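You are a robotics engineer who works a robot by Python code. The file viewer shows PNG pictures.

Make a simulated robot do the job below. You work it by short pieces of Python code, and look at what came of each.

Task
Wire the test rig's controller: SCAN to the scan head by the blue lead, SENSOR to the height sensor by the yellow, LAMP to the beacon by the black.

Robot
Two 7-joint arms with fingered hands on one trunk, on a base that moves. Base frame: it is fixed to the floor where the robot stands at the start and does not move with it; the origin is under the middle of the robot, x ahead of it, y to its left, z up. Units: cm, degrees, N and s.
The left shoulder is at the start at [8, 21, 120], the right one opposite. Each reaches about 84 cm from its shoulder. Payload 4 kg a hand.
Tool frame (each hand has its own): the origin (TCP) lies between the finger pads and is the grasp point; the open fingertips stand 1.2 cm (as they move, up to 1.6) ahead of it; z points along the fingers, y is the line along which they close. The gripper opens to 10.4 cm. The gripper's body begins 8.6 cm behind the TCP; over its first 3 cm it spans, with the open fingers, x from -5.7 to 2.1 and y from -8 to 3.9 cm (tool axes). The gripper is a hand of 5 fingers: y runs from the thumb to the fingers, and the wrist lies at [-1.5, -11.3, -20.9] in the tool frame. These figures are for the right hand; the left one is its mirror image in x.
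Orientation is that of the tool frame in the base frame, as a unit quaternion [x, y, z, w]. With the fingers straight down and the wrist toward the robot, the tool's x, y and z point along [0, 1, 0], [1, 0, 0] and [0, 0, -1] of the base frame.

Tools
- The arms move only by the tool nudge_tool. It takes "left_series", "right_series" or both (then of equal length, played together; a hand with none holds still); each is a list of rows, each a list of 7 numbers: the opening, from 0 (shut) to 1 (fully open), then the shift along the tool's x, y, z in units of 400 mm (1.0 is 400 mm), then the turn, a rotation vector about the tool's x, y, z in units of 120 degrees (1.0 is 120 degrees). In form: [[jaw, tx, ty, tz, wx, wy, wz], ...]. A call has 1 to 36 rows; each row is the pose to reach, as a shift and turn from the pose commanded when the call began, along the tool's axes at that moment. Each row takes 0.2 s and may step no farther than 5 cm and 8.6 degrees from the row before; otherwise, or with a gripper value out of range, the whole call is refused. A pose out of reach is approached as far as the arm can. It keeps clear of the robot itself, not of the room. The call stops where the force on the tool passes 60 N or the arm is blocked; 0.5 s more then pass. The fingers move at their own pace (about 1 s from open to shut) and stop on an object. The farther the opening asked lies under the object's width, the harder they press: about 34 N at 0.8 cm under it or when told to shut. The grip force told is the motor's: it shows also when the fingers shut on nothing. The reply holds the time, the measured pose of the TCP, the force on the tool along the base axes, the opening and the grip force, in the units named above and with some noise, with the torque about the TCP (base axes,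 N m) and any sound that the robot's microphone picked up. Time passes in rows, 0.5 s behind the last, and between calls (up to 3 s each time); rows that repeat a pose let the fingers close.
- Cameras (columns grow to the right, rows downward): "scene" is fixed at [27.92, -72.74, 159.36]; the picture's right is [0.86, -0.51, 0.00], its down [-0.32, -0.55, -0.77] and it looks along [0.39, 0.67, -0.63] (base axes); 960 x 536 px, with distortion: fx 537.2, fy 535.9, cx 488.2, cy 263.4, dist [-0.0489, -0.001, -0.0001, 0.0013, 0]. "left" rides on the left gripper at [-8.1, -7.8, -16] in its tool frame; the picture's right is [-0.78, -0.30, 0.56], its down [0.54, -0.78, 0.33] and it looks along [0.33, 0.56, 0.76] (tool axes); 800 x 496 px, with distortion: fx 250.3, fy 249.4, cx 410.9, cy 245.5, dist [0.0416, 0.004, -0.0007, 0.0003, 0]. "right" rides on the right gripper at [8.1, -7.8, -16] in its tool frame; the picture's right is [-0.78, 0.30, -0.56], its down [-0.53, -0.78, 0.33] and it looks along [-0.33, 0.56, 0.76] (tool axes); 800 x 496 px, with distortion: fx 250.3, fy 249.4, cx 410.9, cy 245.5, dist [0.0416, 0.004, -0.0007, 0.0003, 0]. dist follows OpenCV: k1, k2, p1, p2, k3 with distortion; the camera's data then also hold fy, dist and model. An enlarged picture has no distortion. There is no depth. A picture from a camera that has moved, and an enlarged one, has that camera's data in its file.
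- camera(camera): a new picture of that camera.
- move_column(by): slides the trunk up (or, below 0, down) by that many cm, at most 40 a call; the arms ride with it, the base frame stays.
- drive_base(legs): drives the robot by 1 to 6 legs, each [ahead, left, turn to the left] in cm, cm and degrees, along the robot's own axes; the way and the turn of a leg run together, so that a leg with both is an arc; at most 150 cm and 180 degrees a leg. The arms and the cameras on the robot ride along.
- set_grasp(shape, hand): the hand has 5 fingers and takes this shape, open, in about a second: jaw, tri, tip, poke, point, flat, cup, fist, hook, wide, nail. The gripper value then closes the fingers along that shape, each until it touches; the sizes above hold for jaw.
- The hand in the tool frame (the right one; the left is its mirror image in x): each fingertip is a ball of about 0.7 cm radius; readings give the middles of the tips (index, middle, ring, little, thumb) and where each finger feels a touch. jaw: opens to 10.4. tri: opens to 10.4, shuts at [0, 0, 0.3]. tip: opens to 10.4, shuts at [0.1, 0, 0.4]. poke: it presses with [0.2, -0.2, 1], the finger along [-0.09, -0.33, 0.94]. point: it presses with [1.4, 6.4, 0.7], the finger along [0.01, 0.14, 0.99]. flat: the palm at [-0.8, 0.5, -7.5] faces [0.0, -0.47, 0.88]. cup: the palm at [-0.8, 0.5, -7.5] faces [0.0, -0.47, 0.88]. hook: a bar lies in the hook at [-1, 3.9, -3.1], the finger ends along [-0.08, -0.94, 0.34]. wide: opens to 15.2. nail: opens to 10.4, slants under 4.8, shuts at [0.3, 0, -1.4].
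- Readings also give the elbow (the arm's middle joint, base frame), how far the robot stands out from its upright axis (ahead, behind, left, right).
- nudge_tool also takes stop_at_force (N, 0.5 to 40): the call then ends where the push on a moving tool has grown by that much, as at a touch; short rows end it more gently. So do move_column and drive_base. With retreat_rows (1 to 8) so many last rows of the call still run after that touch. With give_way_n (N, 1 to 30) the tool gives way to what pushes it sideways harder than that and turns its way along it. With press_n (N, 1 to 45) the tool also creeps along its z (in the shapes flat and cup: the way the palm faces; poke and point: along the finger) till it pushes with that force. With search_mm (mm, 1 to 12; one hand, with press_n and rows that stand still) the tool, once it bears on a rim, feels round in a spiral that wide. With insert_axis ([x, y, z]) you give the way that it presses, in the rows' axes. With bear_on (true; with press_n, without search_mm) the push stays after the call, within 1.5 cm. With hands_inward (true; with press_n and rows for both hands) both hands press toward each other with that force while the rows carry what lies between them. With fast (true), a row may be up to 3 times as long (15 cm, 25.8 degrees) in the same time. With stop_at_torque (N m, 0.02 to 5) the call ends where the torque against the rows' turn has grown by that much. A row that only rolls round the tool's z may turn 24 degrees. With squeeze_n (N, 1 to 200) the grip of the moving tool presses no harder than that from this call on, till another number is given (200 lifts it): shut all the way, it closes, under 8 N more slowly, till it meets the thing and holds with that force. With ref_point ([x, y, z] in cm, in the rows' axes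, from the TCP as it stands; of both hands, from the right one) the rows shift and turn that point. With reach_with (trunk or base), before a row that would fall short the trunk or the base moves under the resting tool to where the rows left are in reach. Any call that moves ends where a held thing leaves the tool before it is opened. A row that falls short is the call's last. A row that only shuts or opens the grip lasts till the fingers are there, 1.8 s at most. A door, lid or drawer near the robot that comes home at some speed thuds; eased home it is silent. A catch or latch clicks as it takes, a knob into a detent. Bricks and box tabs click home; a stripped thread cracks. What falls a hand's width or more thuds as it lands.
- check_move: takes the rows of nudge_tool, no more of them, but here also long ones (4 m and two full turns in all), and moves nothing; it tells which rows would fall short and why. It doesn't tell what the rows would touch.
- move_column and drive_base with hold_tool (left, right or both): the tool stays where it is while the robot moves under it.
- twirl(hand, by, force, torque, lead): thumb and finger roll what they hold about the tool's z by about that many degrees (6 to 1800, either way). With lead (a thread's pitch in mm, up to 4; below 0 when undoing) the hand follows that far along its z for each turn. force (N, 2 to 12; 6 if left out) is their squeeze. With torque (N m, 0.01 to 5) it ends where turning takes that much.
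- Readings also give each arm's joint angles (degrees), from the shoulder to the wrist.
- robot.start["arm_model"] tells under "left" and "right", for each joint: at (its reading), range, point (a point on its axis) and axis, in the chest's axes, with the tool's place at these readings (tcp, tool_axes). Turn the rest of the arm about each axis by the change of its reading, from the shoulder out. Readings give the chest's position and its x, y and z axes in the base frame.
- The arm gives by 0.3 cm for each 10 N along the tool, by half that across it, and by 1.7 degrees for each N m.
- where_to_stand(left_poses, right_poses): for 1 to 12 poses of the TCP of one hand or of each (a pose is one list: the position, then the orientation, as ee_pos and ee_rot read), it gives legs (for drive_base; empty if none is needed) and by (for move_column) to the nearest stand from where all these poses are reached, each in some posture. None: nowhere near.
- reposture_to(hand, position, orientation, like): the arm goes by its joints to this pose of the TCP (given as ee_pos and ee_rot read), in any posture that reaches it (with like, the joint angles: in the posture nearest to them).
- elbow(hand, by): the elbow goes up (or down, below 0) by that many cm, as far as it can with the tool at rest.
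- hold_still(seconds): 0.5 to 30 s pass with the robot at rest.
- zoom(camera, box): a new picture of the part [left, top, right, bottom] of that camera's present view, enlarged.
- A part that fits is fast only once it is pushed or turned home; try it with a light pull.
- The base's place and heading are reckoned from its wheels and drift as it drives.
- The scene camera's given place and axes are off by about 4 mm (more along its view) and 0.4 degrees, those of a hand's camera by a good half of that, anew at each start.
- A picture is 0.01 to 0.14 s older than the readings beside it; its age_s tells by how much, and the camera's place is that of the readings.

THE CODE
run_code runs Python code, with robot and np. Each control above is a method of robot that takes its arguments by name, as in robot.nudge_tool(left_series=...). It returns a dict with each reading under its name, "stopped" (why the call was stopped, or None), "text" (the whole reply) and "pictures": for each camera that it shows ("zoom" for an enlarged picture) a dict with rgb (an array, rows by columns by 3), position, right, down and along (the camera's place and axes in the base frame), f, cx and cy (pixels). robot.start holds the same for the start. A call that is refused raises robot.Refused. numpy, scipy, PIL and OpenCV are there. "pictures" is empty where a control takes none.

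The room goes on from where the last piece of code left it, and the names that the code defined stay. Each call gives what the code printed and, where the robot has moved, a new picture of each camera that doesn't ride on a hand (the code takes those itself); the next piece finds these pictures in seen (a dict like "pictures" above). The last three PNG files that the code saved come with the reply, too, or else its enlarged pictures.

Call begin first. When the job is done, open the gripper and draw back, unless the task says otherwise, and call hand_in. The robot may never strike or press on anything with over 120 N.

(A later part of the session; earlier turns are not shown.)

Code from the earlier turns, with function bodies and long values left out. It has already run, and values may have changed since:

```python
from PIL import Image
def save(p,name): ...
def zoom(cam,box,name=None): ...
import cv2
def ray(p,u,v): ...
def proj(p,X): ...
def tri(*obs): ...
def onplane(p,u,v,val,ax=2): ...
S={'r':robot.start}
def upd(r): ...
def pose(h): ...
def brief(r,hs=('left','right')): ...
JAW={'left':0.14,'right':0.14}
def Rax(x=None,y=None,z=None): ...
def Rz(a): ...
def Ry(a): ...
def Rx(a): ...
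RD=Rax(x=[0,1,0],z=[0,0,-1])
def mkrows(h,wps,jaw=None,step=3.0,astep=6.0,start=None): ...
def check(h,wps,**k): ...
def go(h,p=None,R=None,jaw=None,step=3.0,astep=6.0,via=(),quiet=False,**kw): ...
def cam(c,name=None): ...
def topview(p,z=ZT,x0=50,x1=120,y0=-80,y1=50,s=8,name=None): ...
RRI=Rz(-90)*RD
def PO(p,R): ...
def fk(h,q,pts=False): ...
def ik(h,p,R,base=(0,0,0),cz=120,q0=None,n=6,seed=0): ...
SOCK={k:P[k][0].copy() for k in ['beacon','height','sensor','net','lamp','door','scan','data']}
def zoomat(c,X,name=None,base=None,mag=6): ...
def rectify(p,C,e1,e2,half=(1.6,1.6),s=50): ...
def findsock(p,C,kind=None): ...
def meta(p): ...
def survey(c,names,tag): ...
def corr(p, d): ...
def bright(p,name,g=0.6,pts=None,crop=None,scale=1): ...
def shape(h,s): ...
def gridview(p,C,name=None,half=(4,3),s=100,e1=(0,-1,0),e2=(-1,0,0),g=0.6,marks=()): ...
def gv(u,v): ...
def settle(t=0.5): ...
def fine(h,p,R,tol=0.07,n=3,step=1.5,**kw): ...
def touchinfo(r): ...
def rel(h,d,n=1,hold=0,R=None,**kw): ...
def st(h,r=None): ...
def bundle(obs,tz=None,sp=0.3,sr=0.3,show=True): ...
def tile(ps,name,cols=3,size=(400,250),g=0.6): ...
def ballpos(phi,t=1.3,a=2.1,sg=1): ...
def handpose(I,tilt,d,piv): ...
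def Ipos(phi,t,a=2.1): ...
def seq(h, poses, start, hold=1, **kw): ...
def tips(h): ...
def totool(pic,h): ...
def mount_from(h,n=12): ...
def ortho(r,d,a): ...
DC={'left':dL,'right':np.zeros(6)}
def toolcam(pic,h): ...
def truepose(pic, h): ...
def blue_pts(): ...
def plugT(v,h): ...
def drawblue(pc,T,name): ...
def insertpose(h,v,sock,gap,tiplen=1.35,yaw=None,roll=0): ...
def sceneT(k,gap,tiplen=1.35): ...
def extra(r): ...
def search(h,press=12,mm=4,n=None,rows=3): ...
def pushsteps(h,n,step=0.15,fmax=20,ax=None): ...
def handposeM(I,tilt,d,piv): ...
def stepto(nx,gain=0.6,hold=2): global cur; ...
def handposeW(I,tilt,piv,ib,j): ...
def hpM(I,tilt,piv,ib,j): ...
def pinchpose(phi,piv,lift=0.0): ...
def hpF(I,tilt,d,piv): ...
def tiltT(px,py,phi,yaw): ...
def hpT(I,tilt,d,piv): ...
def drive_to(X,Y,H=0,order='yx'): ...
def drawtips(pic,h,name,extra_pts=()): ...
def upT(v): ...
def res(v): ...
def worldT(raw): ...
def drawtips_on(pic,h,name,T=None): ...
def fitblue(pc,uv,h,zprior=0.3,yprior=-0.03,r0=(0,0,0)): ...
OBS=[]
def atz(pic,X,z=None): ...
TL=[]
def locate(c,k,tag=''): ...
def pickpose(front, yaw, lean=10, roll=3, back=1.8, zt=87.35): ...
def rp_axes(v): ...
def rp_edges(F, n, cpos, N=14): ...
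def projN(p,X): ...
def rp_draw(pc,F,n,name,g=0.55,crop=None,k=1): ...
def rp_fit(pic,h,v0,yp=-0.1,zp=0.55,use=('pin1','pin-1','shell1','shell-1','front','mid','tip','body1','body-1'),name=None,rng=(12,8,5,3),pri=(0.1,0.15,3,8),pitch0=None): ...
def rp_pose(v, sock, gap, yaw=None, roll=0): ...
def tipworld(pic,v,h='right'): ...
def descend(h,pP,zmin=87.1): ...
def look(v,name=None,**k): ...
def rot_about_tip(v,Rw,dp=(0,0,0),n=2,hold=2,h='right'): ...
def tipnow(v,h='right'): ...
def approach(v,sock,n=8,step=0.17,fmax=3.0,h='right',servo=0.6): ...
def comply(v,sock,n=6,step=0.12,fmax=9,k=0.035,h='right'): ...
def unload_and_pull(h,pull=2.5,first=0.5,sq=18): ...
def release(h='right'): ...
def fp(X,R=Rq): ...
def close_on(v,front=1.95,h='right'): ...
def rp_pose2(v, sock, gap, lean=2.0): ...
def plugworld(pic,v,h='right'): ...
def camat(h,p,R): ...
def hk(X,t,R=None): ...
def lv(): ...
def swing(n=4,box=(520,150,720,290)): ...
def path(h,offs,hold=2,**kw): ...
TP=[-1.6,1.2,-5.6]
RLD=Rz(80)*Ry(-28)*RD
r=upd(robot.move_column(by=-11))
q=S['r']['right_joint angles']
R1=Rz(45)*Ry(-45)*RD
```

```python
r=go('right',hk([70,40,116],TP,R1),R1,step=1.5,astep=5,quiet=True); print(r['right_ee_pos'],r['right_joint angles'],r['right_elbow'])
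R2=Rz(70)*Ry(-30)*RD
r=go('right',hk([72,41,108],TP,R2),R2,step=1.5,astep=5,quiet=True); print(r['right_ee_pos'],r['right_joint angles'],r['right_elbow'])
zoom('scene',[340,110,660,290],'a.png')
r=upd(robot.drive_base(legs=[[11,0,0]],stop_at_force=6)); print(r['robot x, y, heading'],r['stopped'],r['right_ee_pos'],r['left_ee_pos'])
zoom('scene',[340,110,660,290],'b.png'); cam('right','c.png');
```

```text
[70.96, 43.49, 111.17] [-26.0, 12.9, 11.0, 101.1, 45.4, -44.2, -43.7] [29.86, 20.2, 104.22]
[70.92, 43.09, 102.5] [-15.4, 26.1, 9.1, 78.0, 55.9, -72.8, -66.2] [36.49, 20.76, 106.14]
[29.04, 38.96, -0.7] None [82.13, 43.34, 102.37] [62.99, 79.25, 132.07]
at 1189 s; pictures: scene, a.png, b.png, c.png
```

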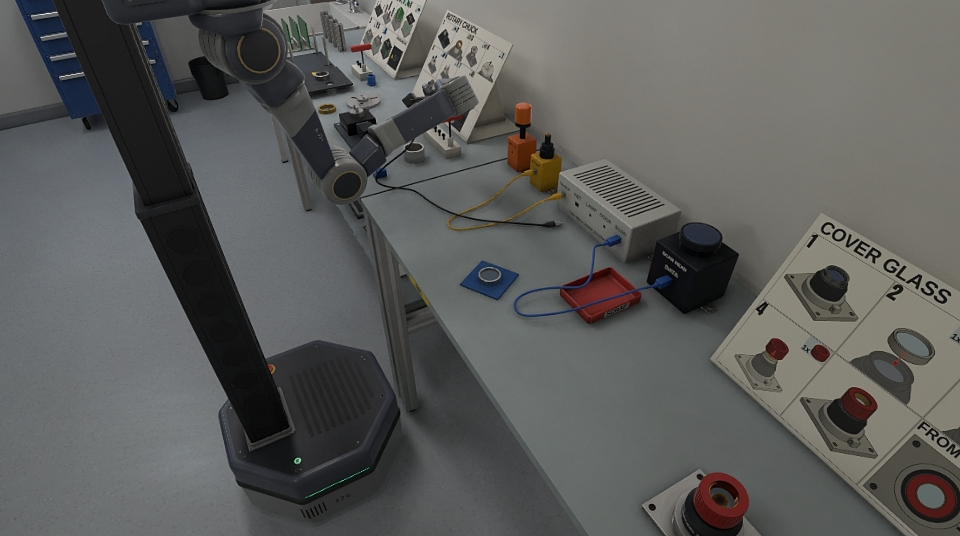

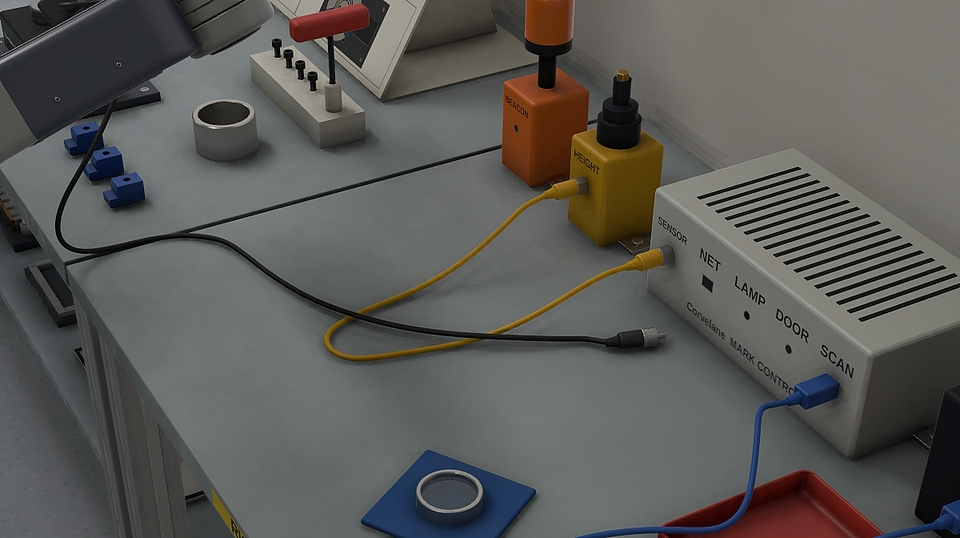

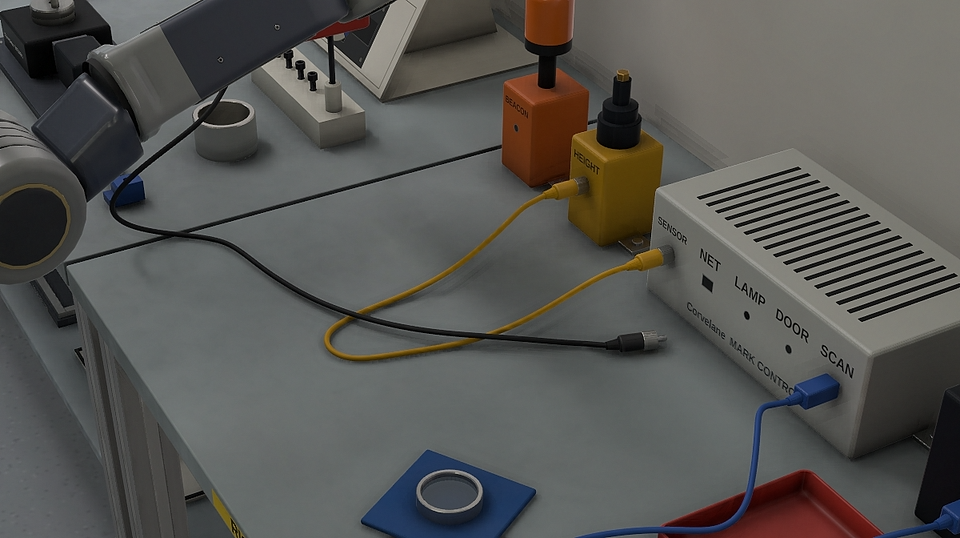

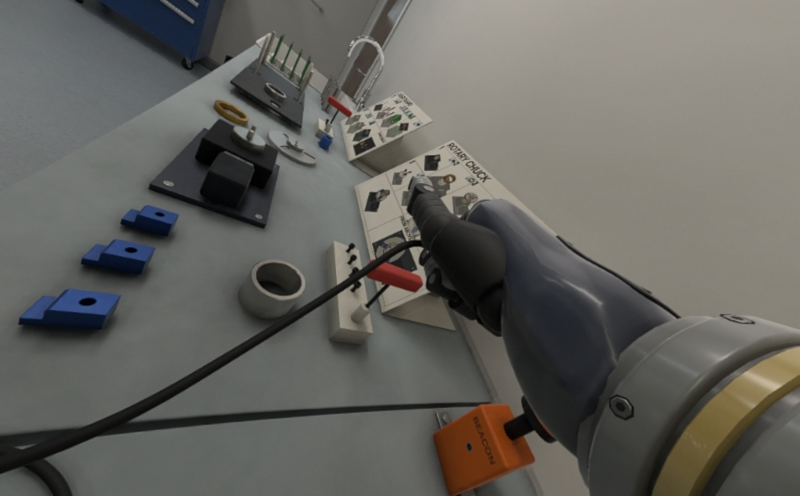

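```python
RLD=Rz(85)*Ry(-28)*RD
r=go('right',hk([86,37,107],TP,RLD),RLD,step=1.2,astep=4,quiet=True); print(r['right_ee_pos'],r['right_joint angles'],r['right_elbow'])
r=upd(robot.move_column(by=-10,stop_at_force=6)); print(r['stopped'],r['right_ee_pos'],r['left_ee_pos'],r['chest position'],r['right_elbow'])
r=go('right',hk([88,37,94],TP,RLD),RLD,step=0.8,quiet=True,stop_at_force=5); print(r['right_ee_pos'],r['right_joint angles'],r['right_elbow'],r['stopped'])
zoom('scene',[340,110,660,290],'b.png'); cam('right','c.png');
```

```text
[84.43, 38.81, 101.68] [-5.9, 40.2, 8.0, 56.5, 59.7, -89.3, -82.9] [54.53, 19.83, 109.95]
None [84.44, 38.76, 91.79] [63.03, 79.11, 122.15] [29.26, 38.88, 123.88] [54.52, 19.57, 99.95]
[86.64, 38.71, 88.37] [-4.7, 44.0, 7.9, 43.8, 59.8, -85.5, -90.8] [56.25, 19.23, 100.95] None
at 1199 s; pictures: scene, b.png, c.png
```

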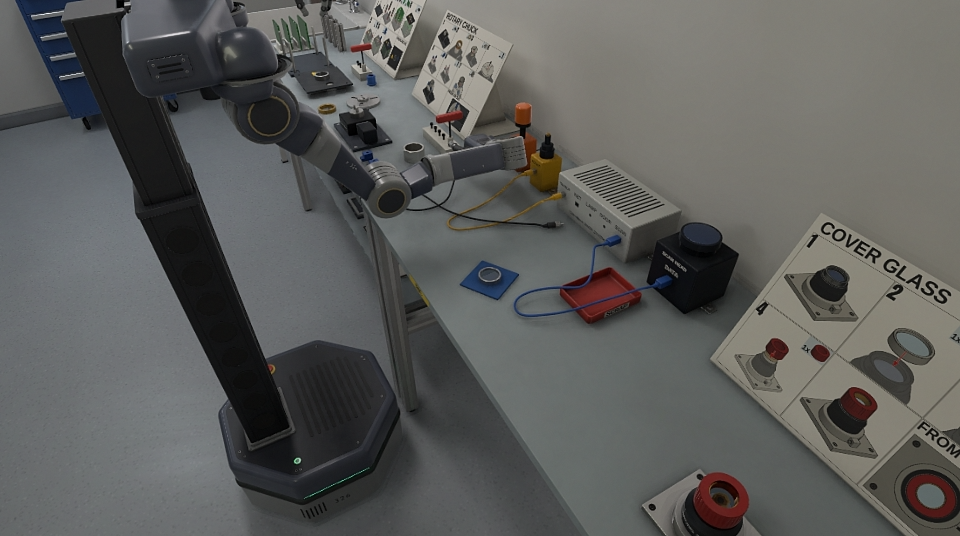

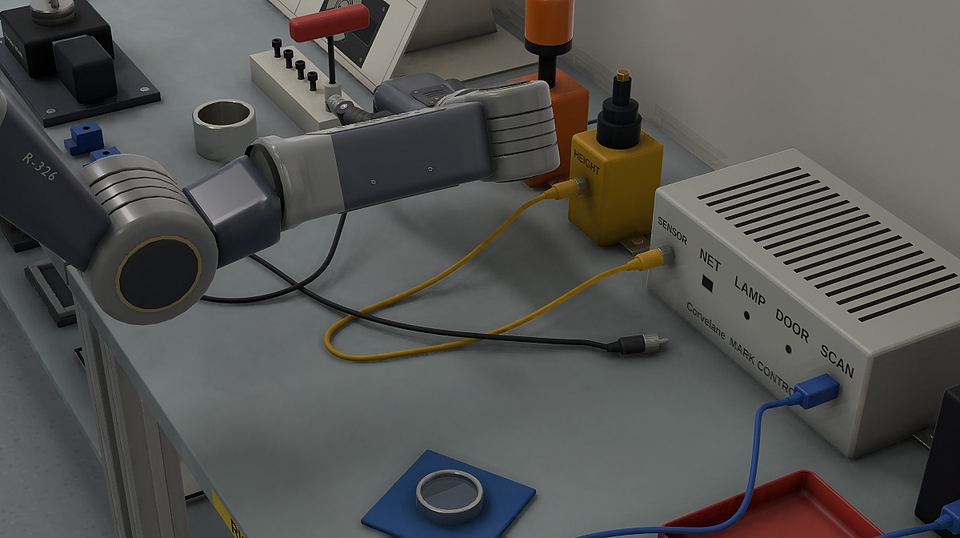

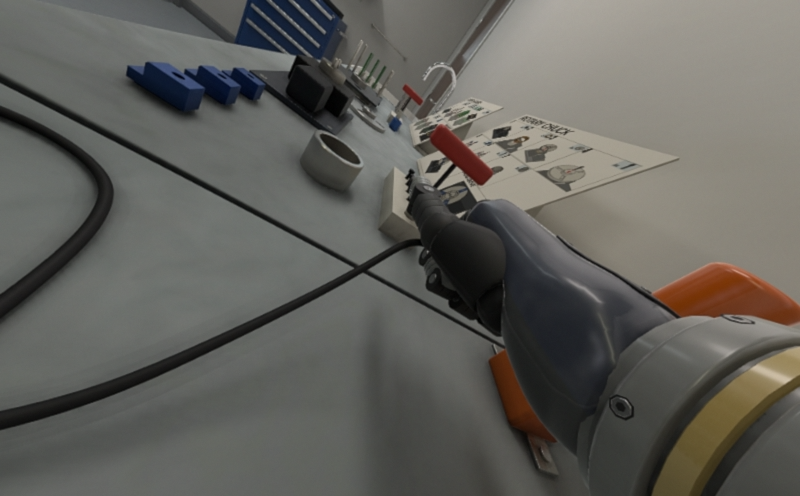

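```python
p,R=pose('right')
r=go('right',[p[0]+1,p[1],85.15],RLD,step=0.6,quiet=True,stop_at_force=4); r=settle(); st('right',r); print(r['right_elbow'])
T=[]
for j in (0.2,0.4,0.6,0.8,1.0):
    JAW['right']=j; r=rel('right',[0,0,0],hold=2); st('right',r)
    T.append(cv2.resize((255*(np.asarray(zoom('right',[300,170,560,400])['rgb'])/255.)**0.6).astype(np.uint8),(400,300)))
T.append(T[-1]*0)
Image.fromarray(np.vstack([np.hstack(T[:3]),np.hstack(T[3:])])).save('a.png'); cam('right','c.png');
```

```text
p [87.6, 38.76, 85.15] F [-0.21, 0.27, 0.04] w 0.0 g 33.5 ['right_touch: [[0.83, 1.18, -5.16], [-1.07, -0.15, -6.33], [-2.73, 0.96, -5.88], -, -]']
[57.81, 18.97, 101.88]
p [87.6, 38.76, 85.15] F [-0.04, 0.03, -0.28] w 0.82 g 0.1 []
p [87.6, 38.76, 85.15] F [-0.16, -0.16, -0.35] w 1.58 g 0.1 []
p [87.6, 38.76, 85.15] F [-0.3, 0.07, 0.07] w 2.39 g 0.0 []
p [87.6, 38.76, 85.16] F [0.06, -0.05, 0.08] w 3.17 g 0.1 []
p [87.6, 38.76, 85.15] F [-0.14, -0.17, 0.3] w 3.99 g 0.1 []
at 1207 s; pictures: scene, a.png, c.png
```

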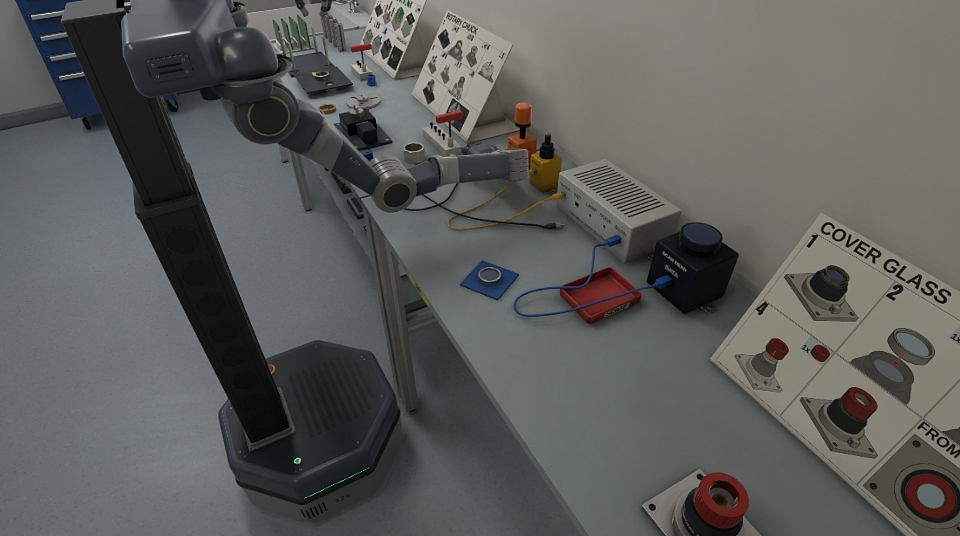

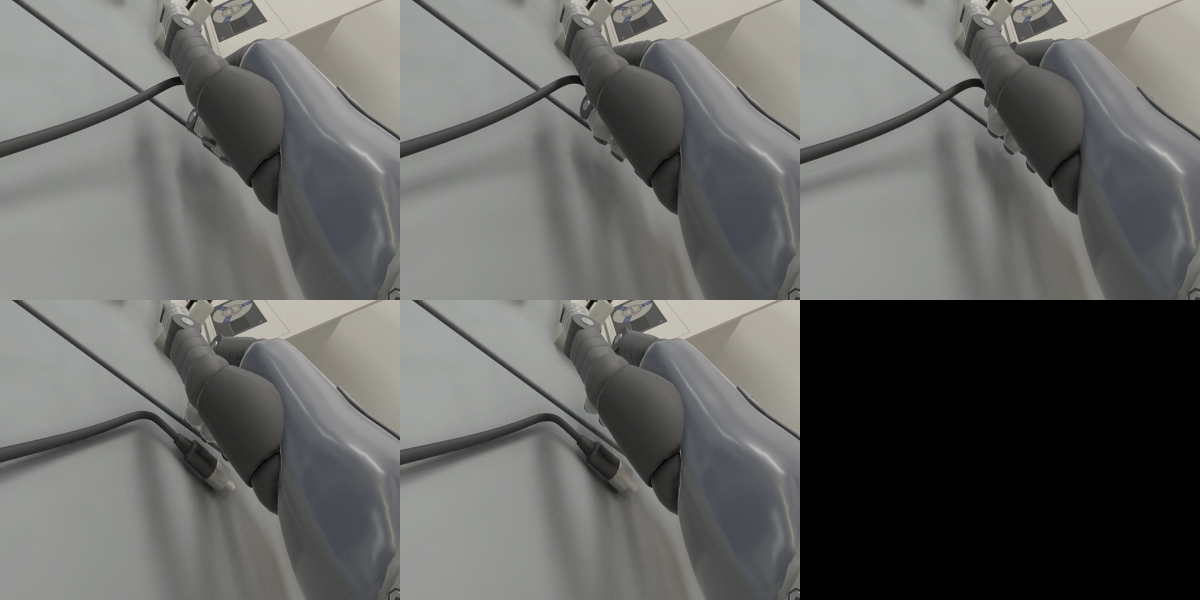

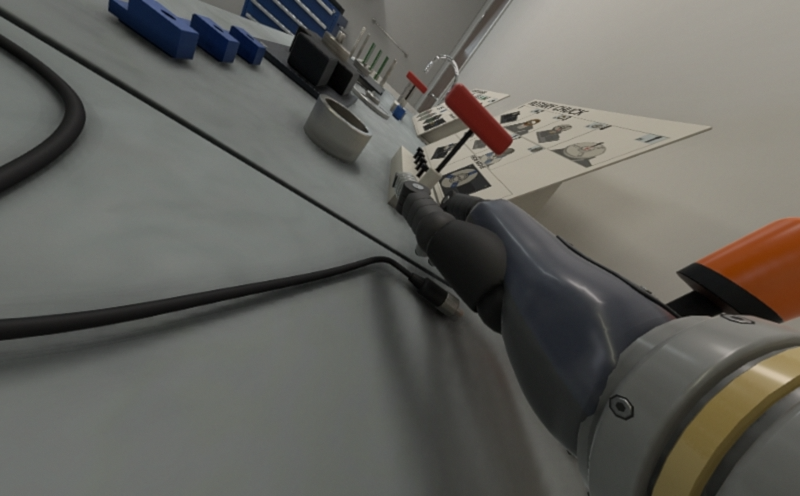

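```python
r=rel('right',[0,1.0,1.5],n=2); r=rel('right',[-4,-3,17],n=10); print(r['right_ee_pos'],r['right_elbow'])
r=go('right',[78,22,110],RD); print(r['right_joint angles'],r['right_elbow'])
shape('right','tri'); JAW['right']=0.22; rel('right',[0,0,0],hold=2,squeeze_n=14)
r=upd(robot.move_column(by=-5)); print(r['stopped'],r['right_ee_pos'],r['left_ee_pos'],r['chest position'],r['right_elbow'])
r=upd(robot.reposture_to(hand='right',position=[86,14,106],orientation=[float(x) for x in (Ry(-15)*RRI).as_quat()],like=[-44,81,83,65,-112,-75,76])); print(r['stopped'],r['right_ee_pos'],r['right_joint angles'],r['right_elbow'],extra(r))
settle(); cam('right','a.png')
topview(cam('scene'),x0=50,x1=110,y0=-30,y1=65,s=10,name='b.png');
```

```text
[83.8, 36.68, 103.79] [57.48, 19.4, 102.09]
t=1214.0 stopped=None
 right p=[77.9, 21.87, 109.95] q=[0.708, 0.706, -0.002, -0.003] F=[-1.0, -1.0, 0.3] M=[0.0, 0.02, -0.03] w=3.99 g=0.1
[27.2, 57.2, -39.6, 111.1, 30.8, -115.5, 33.0] [57.89, 5.16, 106.62]
[[0.95, 5.74, 0.31], [-0.98, 5.76, 0.41], [-2.48, -0.57, -5.29], [-3.85, -0.9, -5.71], [0.72, -5.39, 0.39]] 9.84
None [77.86, 21.79, 104.86] [62.82, 79.14, 117.2] [29.15, 38.75, 118.78] [57.75, 5.01, 101.1]
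None [86.0, 14.0, 105.97] [-48.8, 87.2, 71.5, 79.9, -109.0, -76.9, 63.9] [54.91, 41.31, 116.71] []
at 1224 s; pictures: scene, a.png, b.png
```

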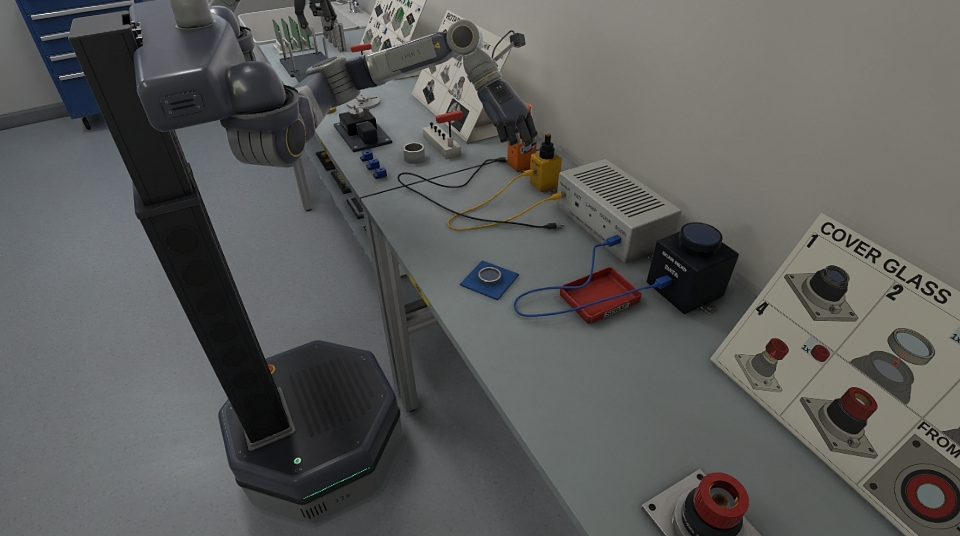

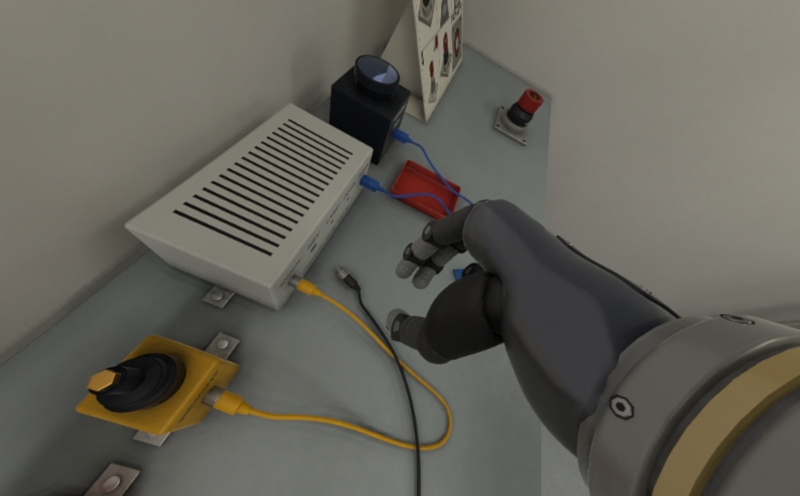

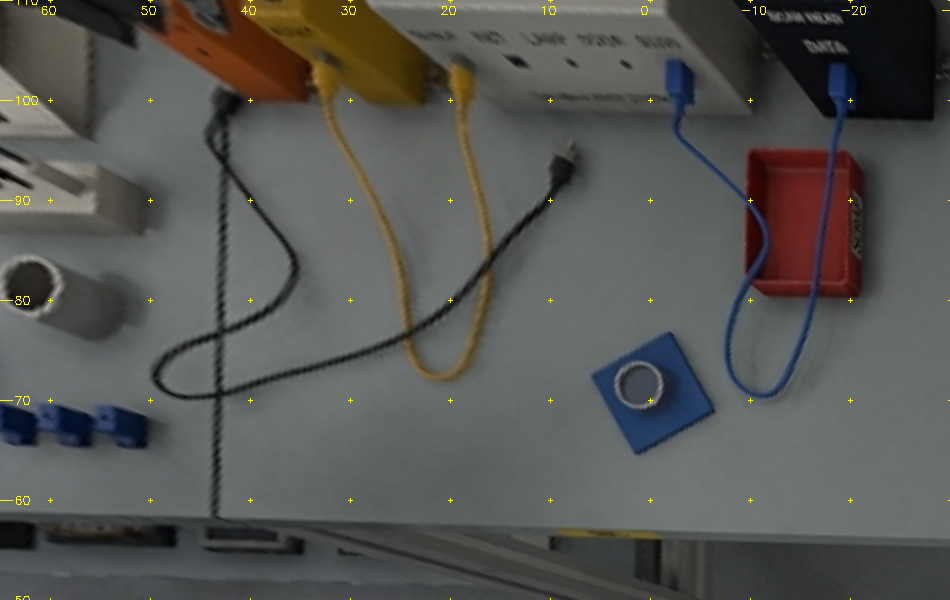

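```python
r=go('right',[85,3,97],Rz(30)*Ry(-22)*RRI,quiet=True); settle()
pA=cam('right','a.png'); pc=corr(pA,DC['right'])
print(projN(pc,np.array([SOCK['lamp'],SOCK['door']])))
pz=zoomat('right',[93,7,86.7],None,base=pA,mag=4)
gridview(corr(pz,DC['right']),[92,7,86.78],'b.png',half=(7,6),s=70);
z=zoomat('right',SOCK['lamp'],None,base=pA,mag=5)
gridview(corr(z,DC['right']),SOCK['lamp']+[0.5,0,0],'c.png',half=(7,2.5),s=70,e1=(0,-1,0),e2=(0,0,-1));
```

```text
[[332.45824017 223.36546635]
 [369.86157818 205.55719934]]
at 1226 s; pictures: scene, a.png, b.png, c.png
```

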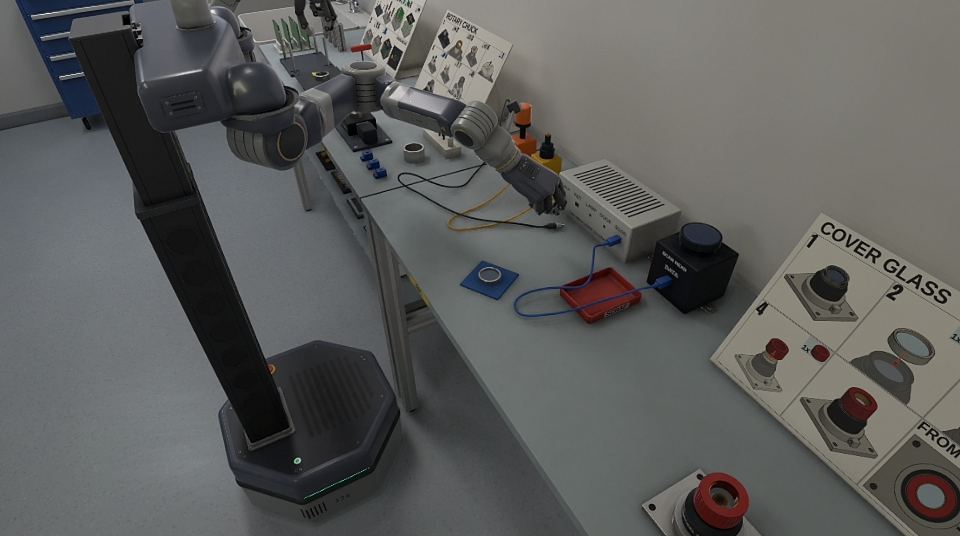

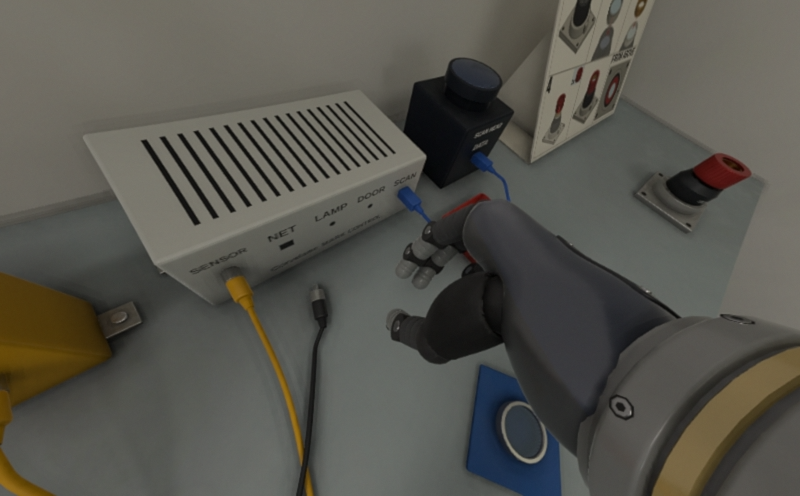

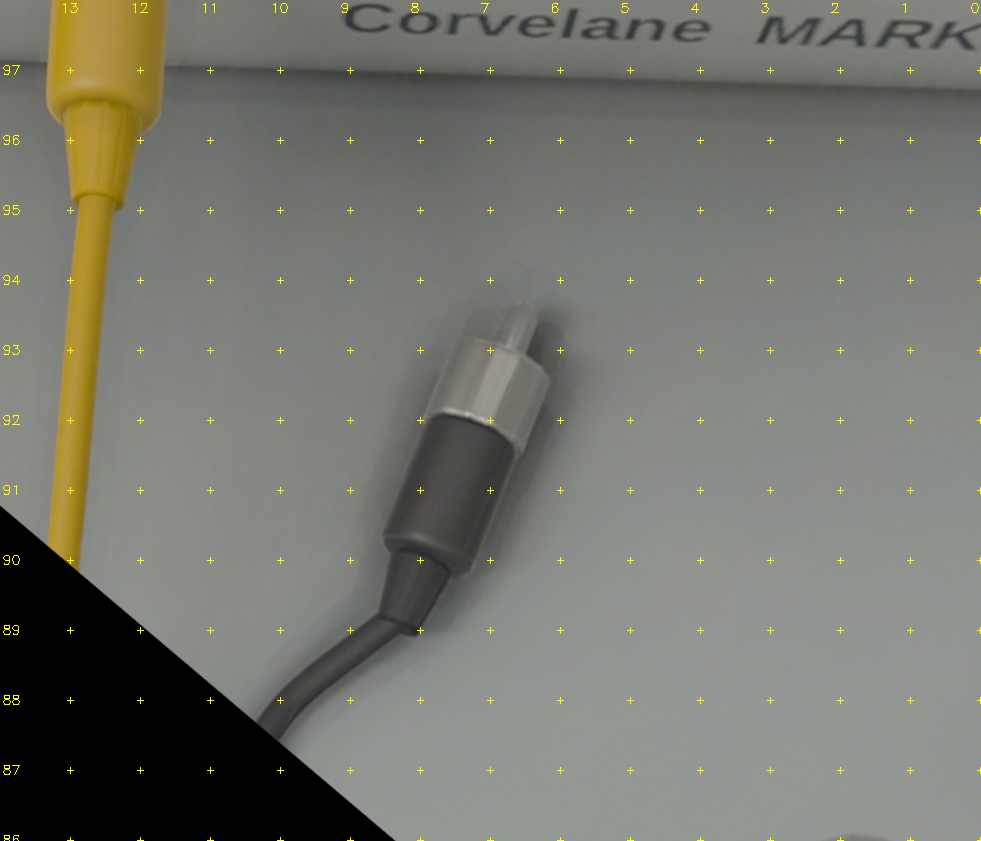

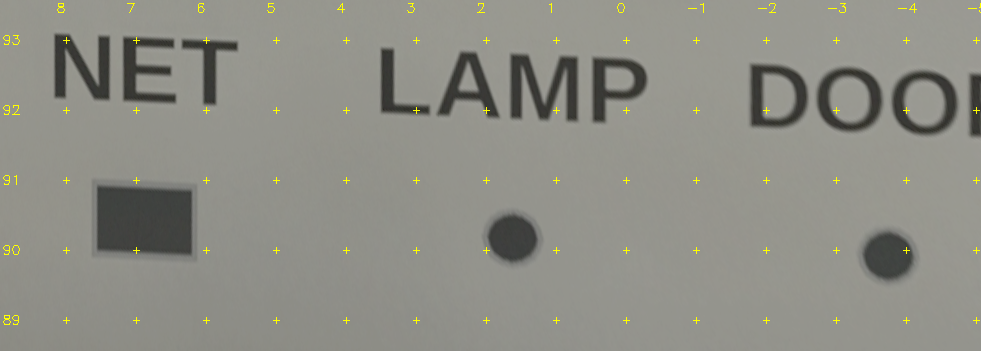

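```python
TL.clear(); n1=len(OBS); XS=[]
XS.append(locate('right','lamp','l1'))
r=go('right',[84,-2,95],Rz(50)*Ry(-25)*RRI*Rx(0),quiet=True); settle(); XS.append(locate('right','lamp','l2'))
r=go('right',[88,2,95],Ry(-14)*RRI,quiet=True); settle(); XS.append(locate('right','lamp','l3'))
print(tri(*[(corr(o['p'],DC['right']),*o['uv']) for o in OBS[n1:]]))
Image.fromarray(np.hstack(TL)).save('c.png')
pP,RP=pickpose([92.8,6.77],-22.5,lean=0.5,roll=0,back=1.85,zt=87.2); print(pP)
r=go('right',pP+[0,-0.5,7],RP,step=2,jaw=0.21,quiet=True)
r=go('right',pP+[0,0,2.5],RP,step=1,quiet=True,stop_at_force=4); r=settle(); st('right',r); print(r['right_joint angles'])
zP=zoom('right',[325,240,458,323])
gridview(corr(zP,DC['right']),[91.5,7.3,86.78],'a.png',half=(3,3),s=130,marks=[pP]); cam('right','b.png');
```

```text
lamp on face plane [97.03  1.92 91.  ] at z [96.98  1.95 91.07] [0.72 0.7 ]
lamp on face plane [97.03  1.84 91.08] at z [97.04  1.84 91.07] [0.7  0.68]
lamp on face plane [97.03  1.93 91.25] at z [97.07  1.87 91.07] [0.74 0.7 ]
(array([97.09,  1.85, 90.96]), [0.06, 0.04, 0.02])
[91.07652057  7.45141679 87.2       ]
p [91.09, 7.44, 89.68] F [0.03, 0.19, 0.08] w 2.34 g 0.0 []
[-14.0, 78.9, 78.6, 25.9, -111.3, -91.8, 101.1]
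at 1235 s; pictures: scene, c.png, a.png, b.png
```

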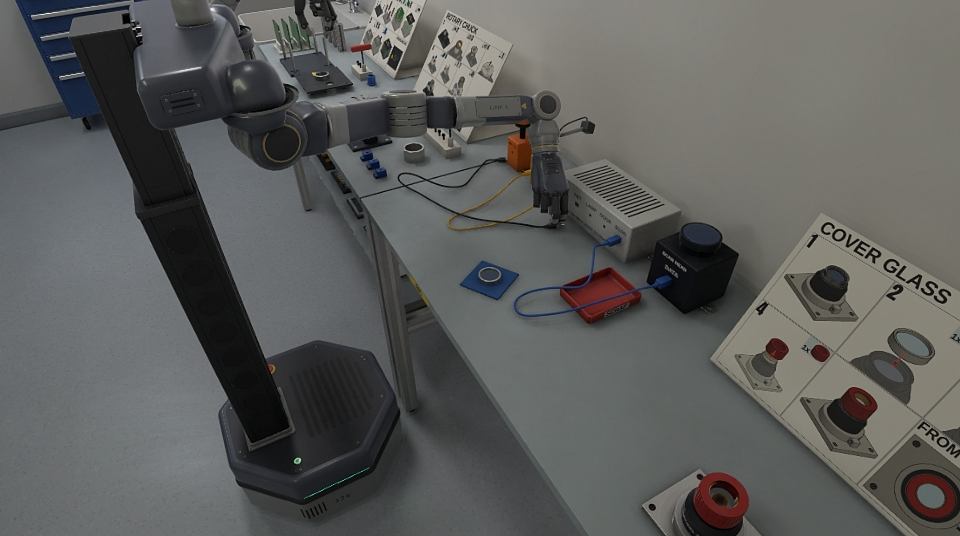

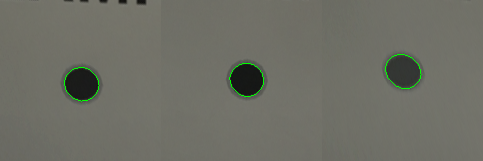

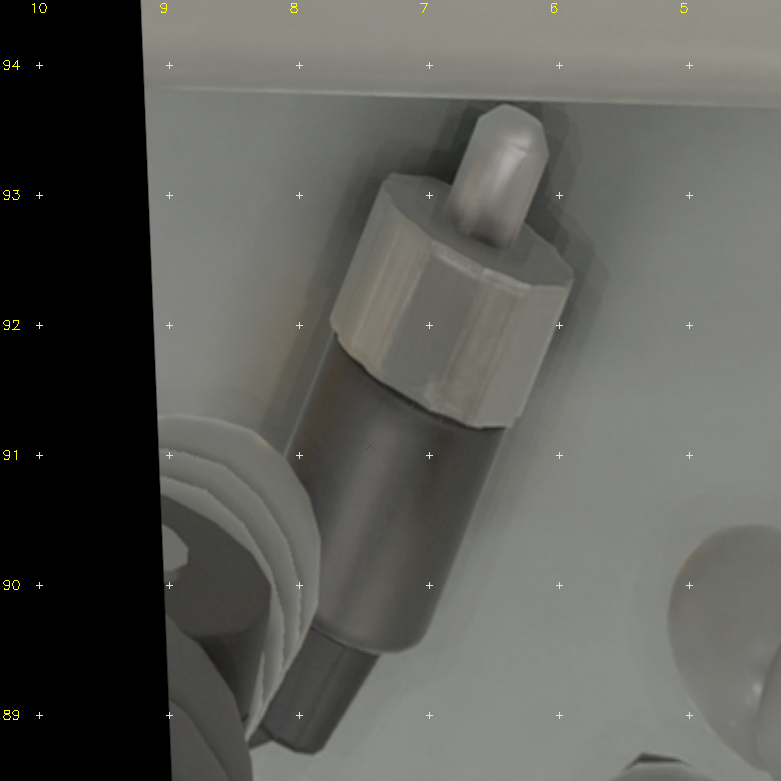

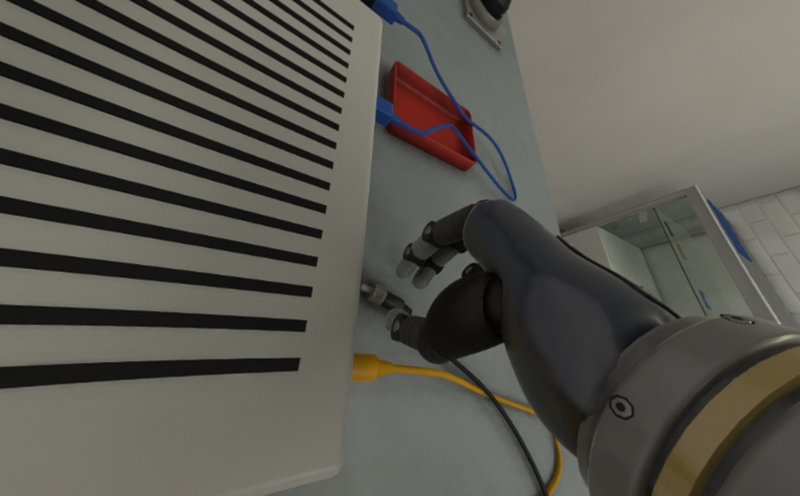

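```python
SOCK['lamp']=np.array([97.05,1.87,91.05])
pP,RP=pickpose([92.75,6.62],-22,lean=0.5,roll=0,back=1.85,zt=87.2)
r=descend('right',pP,zmin=87.05)
zP=zoom('right',[325,240,458,323],'b.png')
v=rp_fit(zP,'right',[1.85,0,0.5,0,0],yp=0,zp=0.48,pri=(0.5,0.08,5,2),use=('shell1','shell-1','mid','body1','body-1','rear'),rng=(25,18,12,8,5,3),name='c.png')
```

```text
p [91.14, 7.06, 87.57] F [0.19, 0.24, 0.09] w 2.34 g 0.1 []
p [90.96, 7.3, 87.54] F [-0.47, 0.07, -0.09] w 2.34 g 0.0 []
p [91.02, 7.42, 87.49] F [0.01, -0.48, -0.22] w 2.34 g 0.0 []
p [91.2, 7.37, 87.43] F [-0.47, -0.07, -0.32] w 2.34 g 0.1 []
p [90.94, 7.27, 87.36] F [-0.25, -0.25, 0.44] w 2.34 g 0.1 []
p [91.0, 7.27, 87.28] F [-0.18, 0.28, 1.46] w 2.34 g 0.0 ['right_touch: [-, -, -, -, [0.41, -2.15, 1.19]]']
v [ 1.95 -0.18  0.46 -1.09  0.02] tip [ 2.85 -0.2   0.46] axis at x=0 [ 0.   -0.14  0.46]
at 1241 s; pictures: scene, b.png, c.png
```

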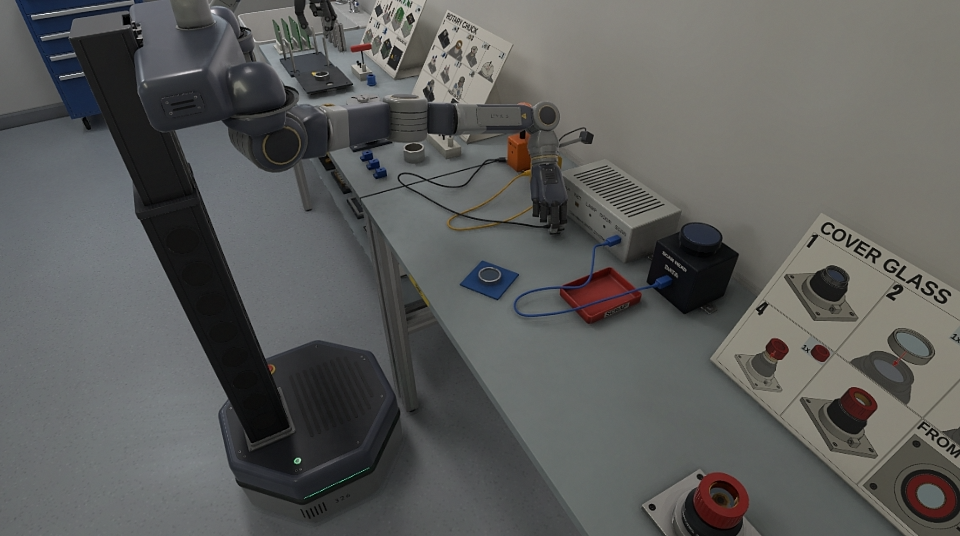

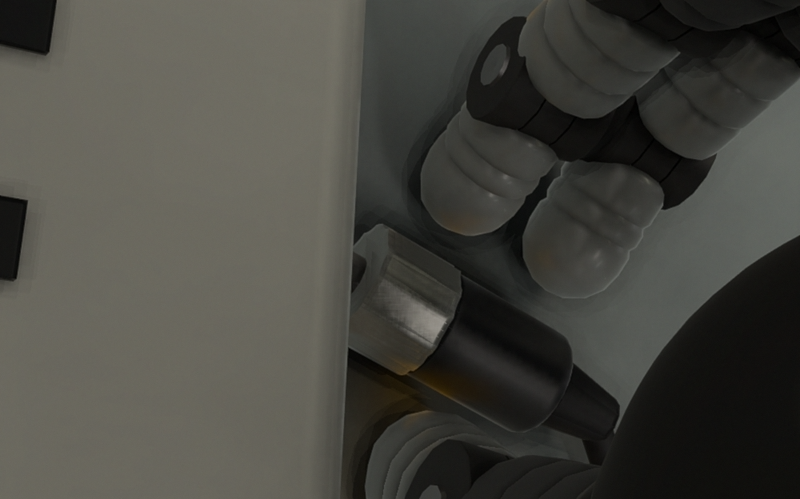

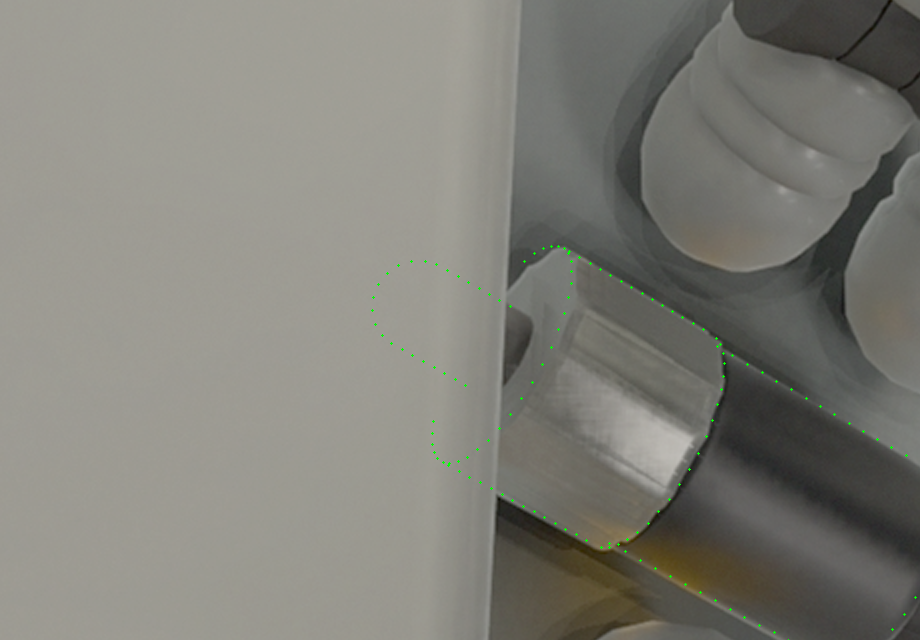

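```python
def close_on(v,front=1.85,h='right',sq=11):
    p,R=pose(h); F,n=rp_axes(v); c=F-n*F[0]/n[0]
    JAW[h]=0.16
    r=rel(h,R.apply([F[0]-front,c[1]+0.05,0])+[0,0,-0.08],hold=3,squeeze_n=sq); st(h,r)
    for i in range(4):
        if r[h+'_mean force'][2]>1.5: break
        r=rel(h,[0,0,-0.08],hold=3); st(h,r)
    JAW[h]=0.0; r=rel(h,[0,0,0],hold=4,squeeze_n=sq); st(h,r)
    r=rel(h,[0,0,0.7],n=2,hold=1); st(h,r); print(r[h+'_fingertips'])
close_on(v)
SL=SOCK['lamp']+[0,-0.15,0]
v=np.array([1.85,0.05,0.5,0,0.])
pI,RI=rp_pose2(v,SL,3.5,lean=2.5)
r=go('right',pI,RI,via=[(pI+[0,1.5,-2.5],Rz(-6)*RI)],step=1.2,astep=4.5,quiet=True); st('right',r)
v=look(v,'a.png'); print(r['right_fingertips'],r['right_joint angles'])
```

```text
p [91.07, 7.15, 87.21] F [0.11, -0.14, 1.78] w 1.71 g 5.9 ['right_touch: [[0.86, 0.96, 0.49], [-0.85, 0.83, 0.24], -, -, [0.11, -0.52, 0.31]]']
p [91.07, 7.16, 87.21] F [-0.18, -0.54, 2.03] w 1.67 g 11.0 ['right_touch: [[0.82, 0.91, 0.24], [-0.93, 0.75, 0.32], -, -, [0.0, -0.5, 0.3]]']
p [91.17, 7.29, 87.74] F [-0.3, -0.3, -0.3] w 1.62 g 11.1 ['right_touch: [[0.82, 0.85, 0.28], [-0.86, 0.79, 0.31], -, -, [-0.03, -0.51, 0.32]]']
[[0.75, 1.39, 0.26], [-0.88, 1.24, 0.32], [-2.47, -0.38, -6.52], [-3.74, -0.61, -6.96], [-0.04, -1.13, 0.17]]
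p [90.89, 2.05, 91.56] F [0.0, 0.1, 0.1] w 1.62 g 11.1 ['right_touch: [[0.77, 0.83, 0.29], [-0.95, 0.82, 0.38], -, -, [-0.07, -0.61, 0.32]]']
v [ 1.78  0.13  0.48 -0.61 -1.64] tip [2.68 0.12 0.46] axis at x=0 [0.   0.15 0.53]
[[0.75, 1.39, 0.26], [-0.88, 1.24, 0.32], [-2.47, -0.38, -6.52], [-3.74, -0.61, -6.96], [-0.04, -1.13, 0.17]] [-21.4, 78.4, 82.5, 51.8, -108.8, -70.0, 68.7]
at 1246 s; pictures: scene, a.png
```

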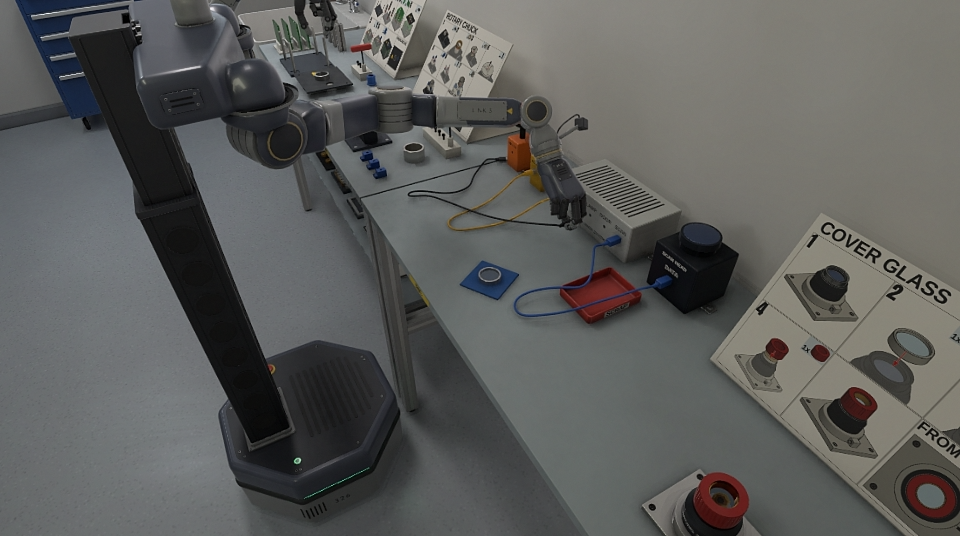

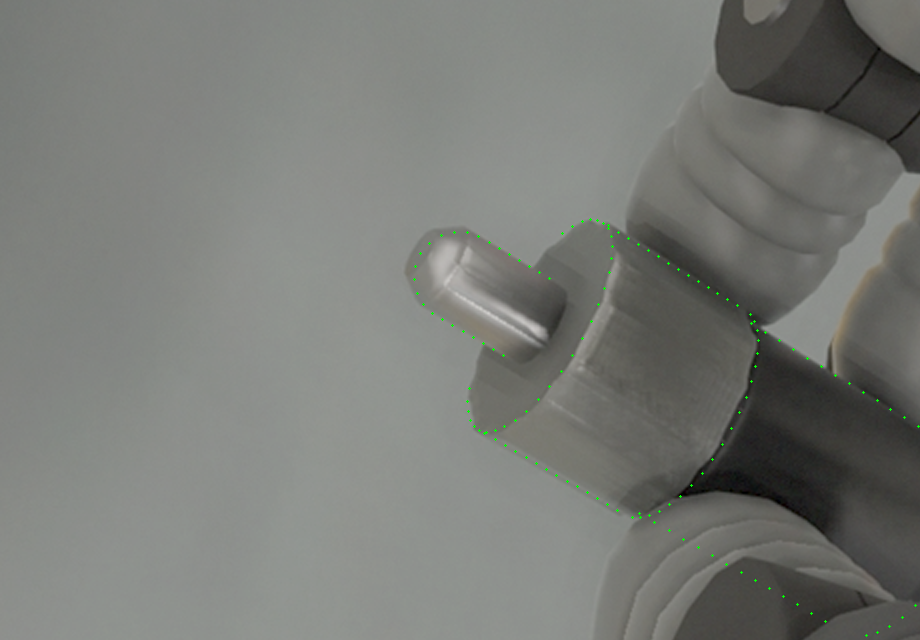

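```python
pI,RI=rp_pose2(v,SL,0.6,lean=2.5)
r=go('right',pI,RI,step=0.6,quiet=True); r=settle(); st('right',r)
v=look(v,'a.png'); t,nw=tipworld(S['z'],v); print('tip',t.round(2),'dir',nw.round(3),'sock',SL.round(2))
if r['right_width']>0.8:
    r=approach(v,SL,servo=0.45,step=0.17)
    r=rel('right',[0,0,0],hold=2,squeeze_n=17); st('right',r)
    r=comply(v,SL,n=6,step=0.14,fmax=10.5); print(r['right_touch'])
zs=zoomat('scene',[97,2,91],'c.png',mag=10);
```

```text
p [93.68, 1.93, 91.28] F [0.15, 0.2, -0.02] w 1.62 g 11.0 ['right_touch: [[0.86, 0.94, 0.3], [-0.89, 0.81, 0.37], -, -, [-0.04, -0.61, 0.33]]']
v [ 1.75  0.17  0.54 -0.12 -1.01] tip [2.65 0.17 0.53] axis at x=0 [0.   0.17 0.57]
tip [96.34  1.7  90.78] dir [ 0.998 -0.036  0.061] sock [97.05  1.72 91.05]
tip-sock [-0.56 -0.06 -0.05] F [ 0.3   0.15 -0.16] 1.62 [[0.78, 0.96, 0.25], [-0.9, 0.81, 0.41], None, None, [0.01, -0.58, 0.25]]
tip-sock [-0.41 -0.13 -0.06] F [ 0.29 -0.06 -0.57] 1.62 [[0.75, 0.9, 0.27], [-0.92, 0.8, 0.37], None, None, [0.0, -0.61, 0.28]]
tip-sock [-0.29  0.11  0.02] F [ 0.1   0.37 -0.09] 1.63 [[0.9, 0.93, 0.25], [-0.88, 0.73, 0.37], None, None, [0.09, -0.56, 0.32]]
tip-sock [ 0.02  0.03 -0.05] F [-0.69  0.29 -0.55] 1.6 [[0.77, 0.81, 0.36], [-0.89, 0.82, 0.38], None, None, [-0.03, -0.63, 0.32]]
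tip-sock [ 0.07  0.02 -0.02] F [-1.51  0.19 -0.73] 1.6 [[0.77, 0.86, 0.3], [-0.9, 0.75, 0.31], None, None, [0.06, -0.62, 0.3]]
tip-sock [ 0.14 -0.07 -0.1 ] F [-2.09  0.72 -0.44] 1.59 [[0.79, 0.83, 0.26], [-0.97, 0.81, 0.35], None, None, [-0.06, -0.65, 0.29]]
tip-sock [ 0.14 -0.08 -0.11] F [-2.54  0.69 -0.19] 1.59 [[0.81, 0.75, 0.34], [-0.85, 0.8, 0.36], None, None, [0.02, -0.62, 0.32]]
tip-sock [ 0.23 -0.07  0.03] F [-4.41  0.42 -0.75] 1.52 [[0.86, 0.78, 0.3], [-0.85, 0.88, 0.34], None, None, [0.01, -0.55, 0.26]]
p [94.59, 1.92, 91.51] F [-4.57, 0.16, -0.1] w 1.34 g 16.9 ['right_touch: [[0.83, 0.8, 0.42], [-0.84, 0.84, 0.36], -, -, [0.02, -0.48, 0.24]]']
tip-sock [ 0.5  -0.18  0.1 ] F [-5.9   0.03 -0.22] 1.33 []
tip-sock [ 0.5  -0.16  0.01] F [-8.14  0.23 -0.38] 1.15 []
tip-sock [ 0.65 -0.18 -0.13] F [-9.82  1.17 -0.02] 1.17 []
tip-sock [ 0.48 -0.26 -0.02] F [-11.61   1.94  -0.03] 1.08 []
[[0.82, 0.63, 0.45], [-0.86, 0.77, 0.46], None, None, [-0.01, -0.52, 0.31]]
at 1261 s; pictures: scene, a.png, c.png
```

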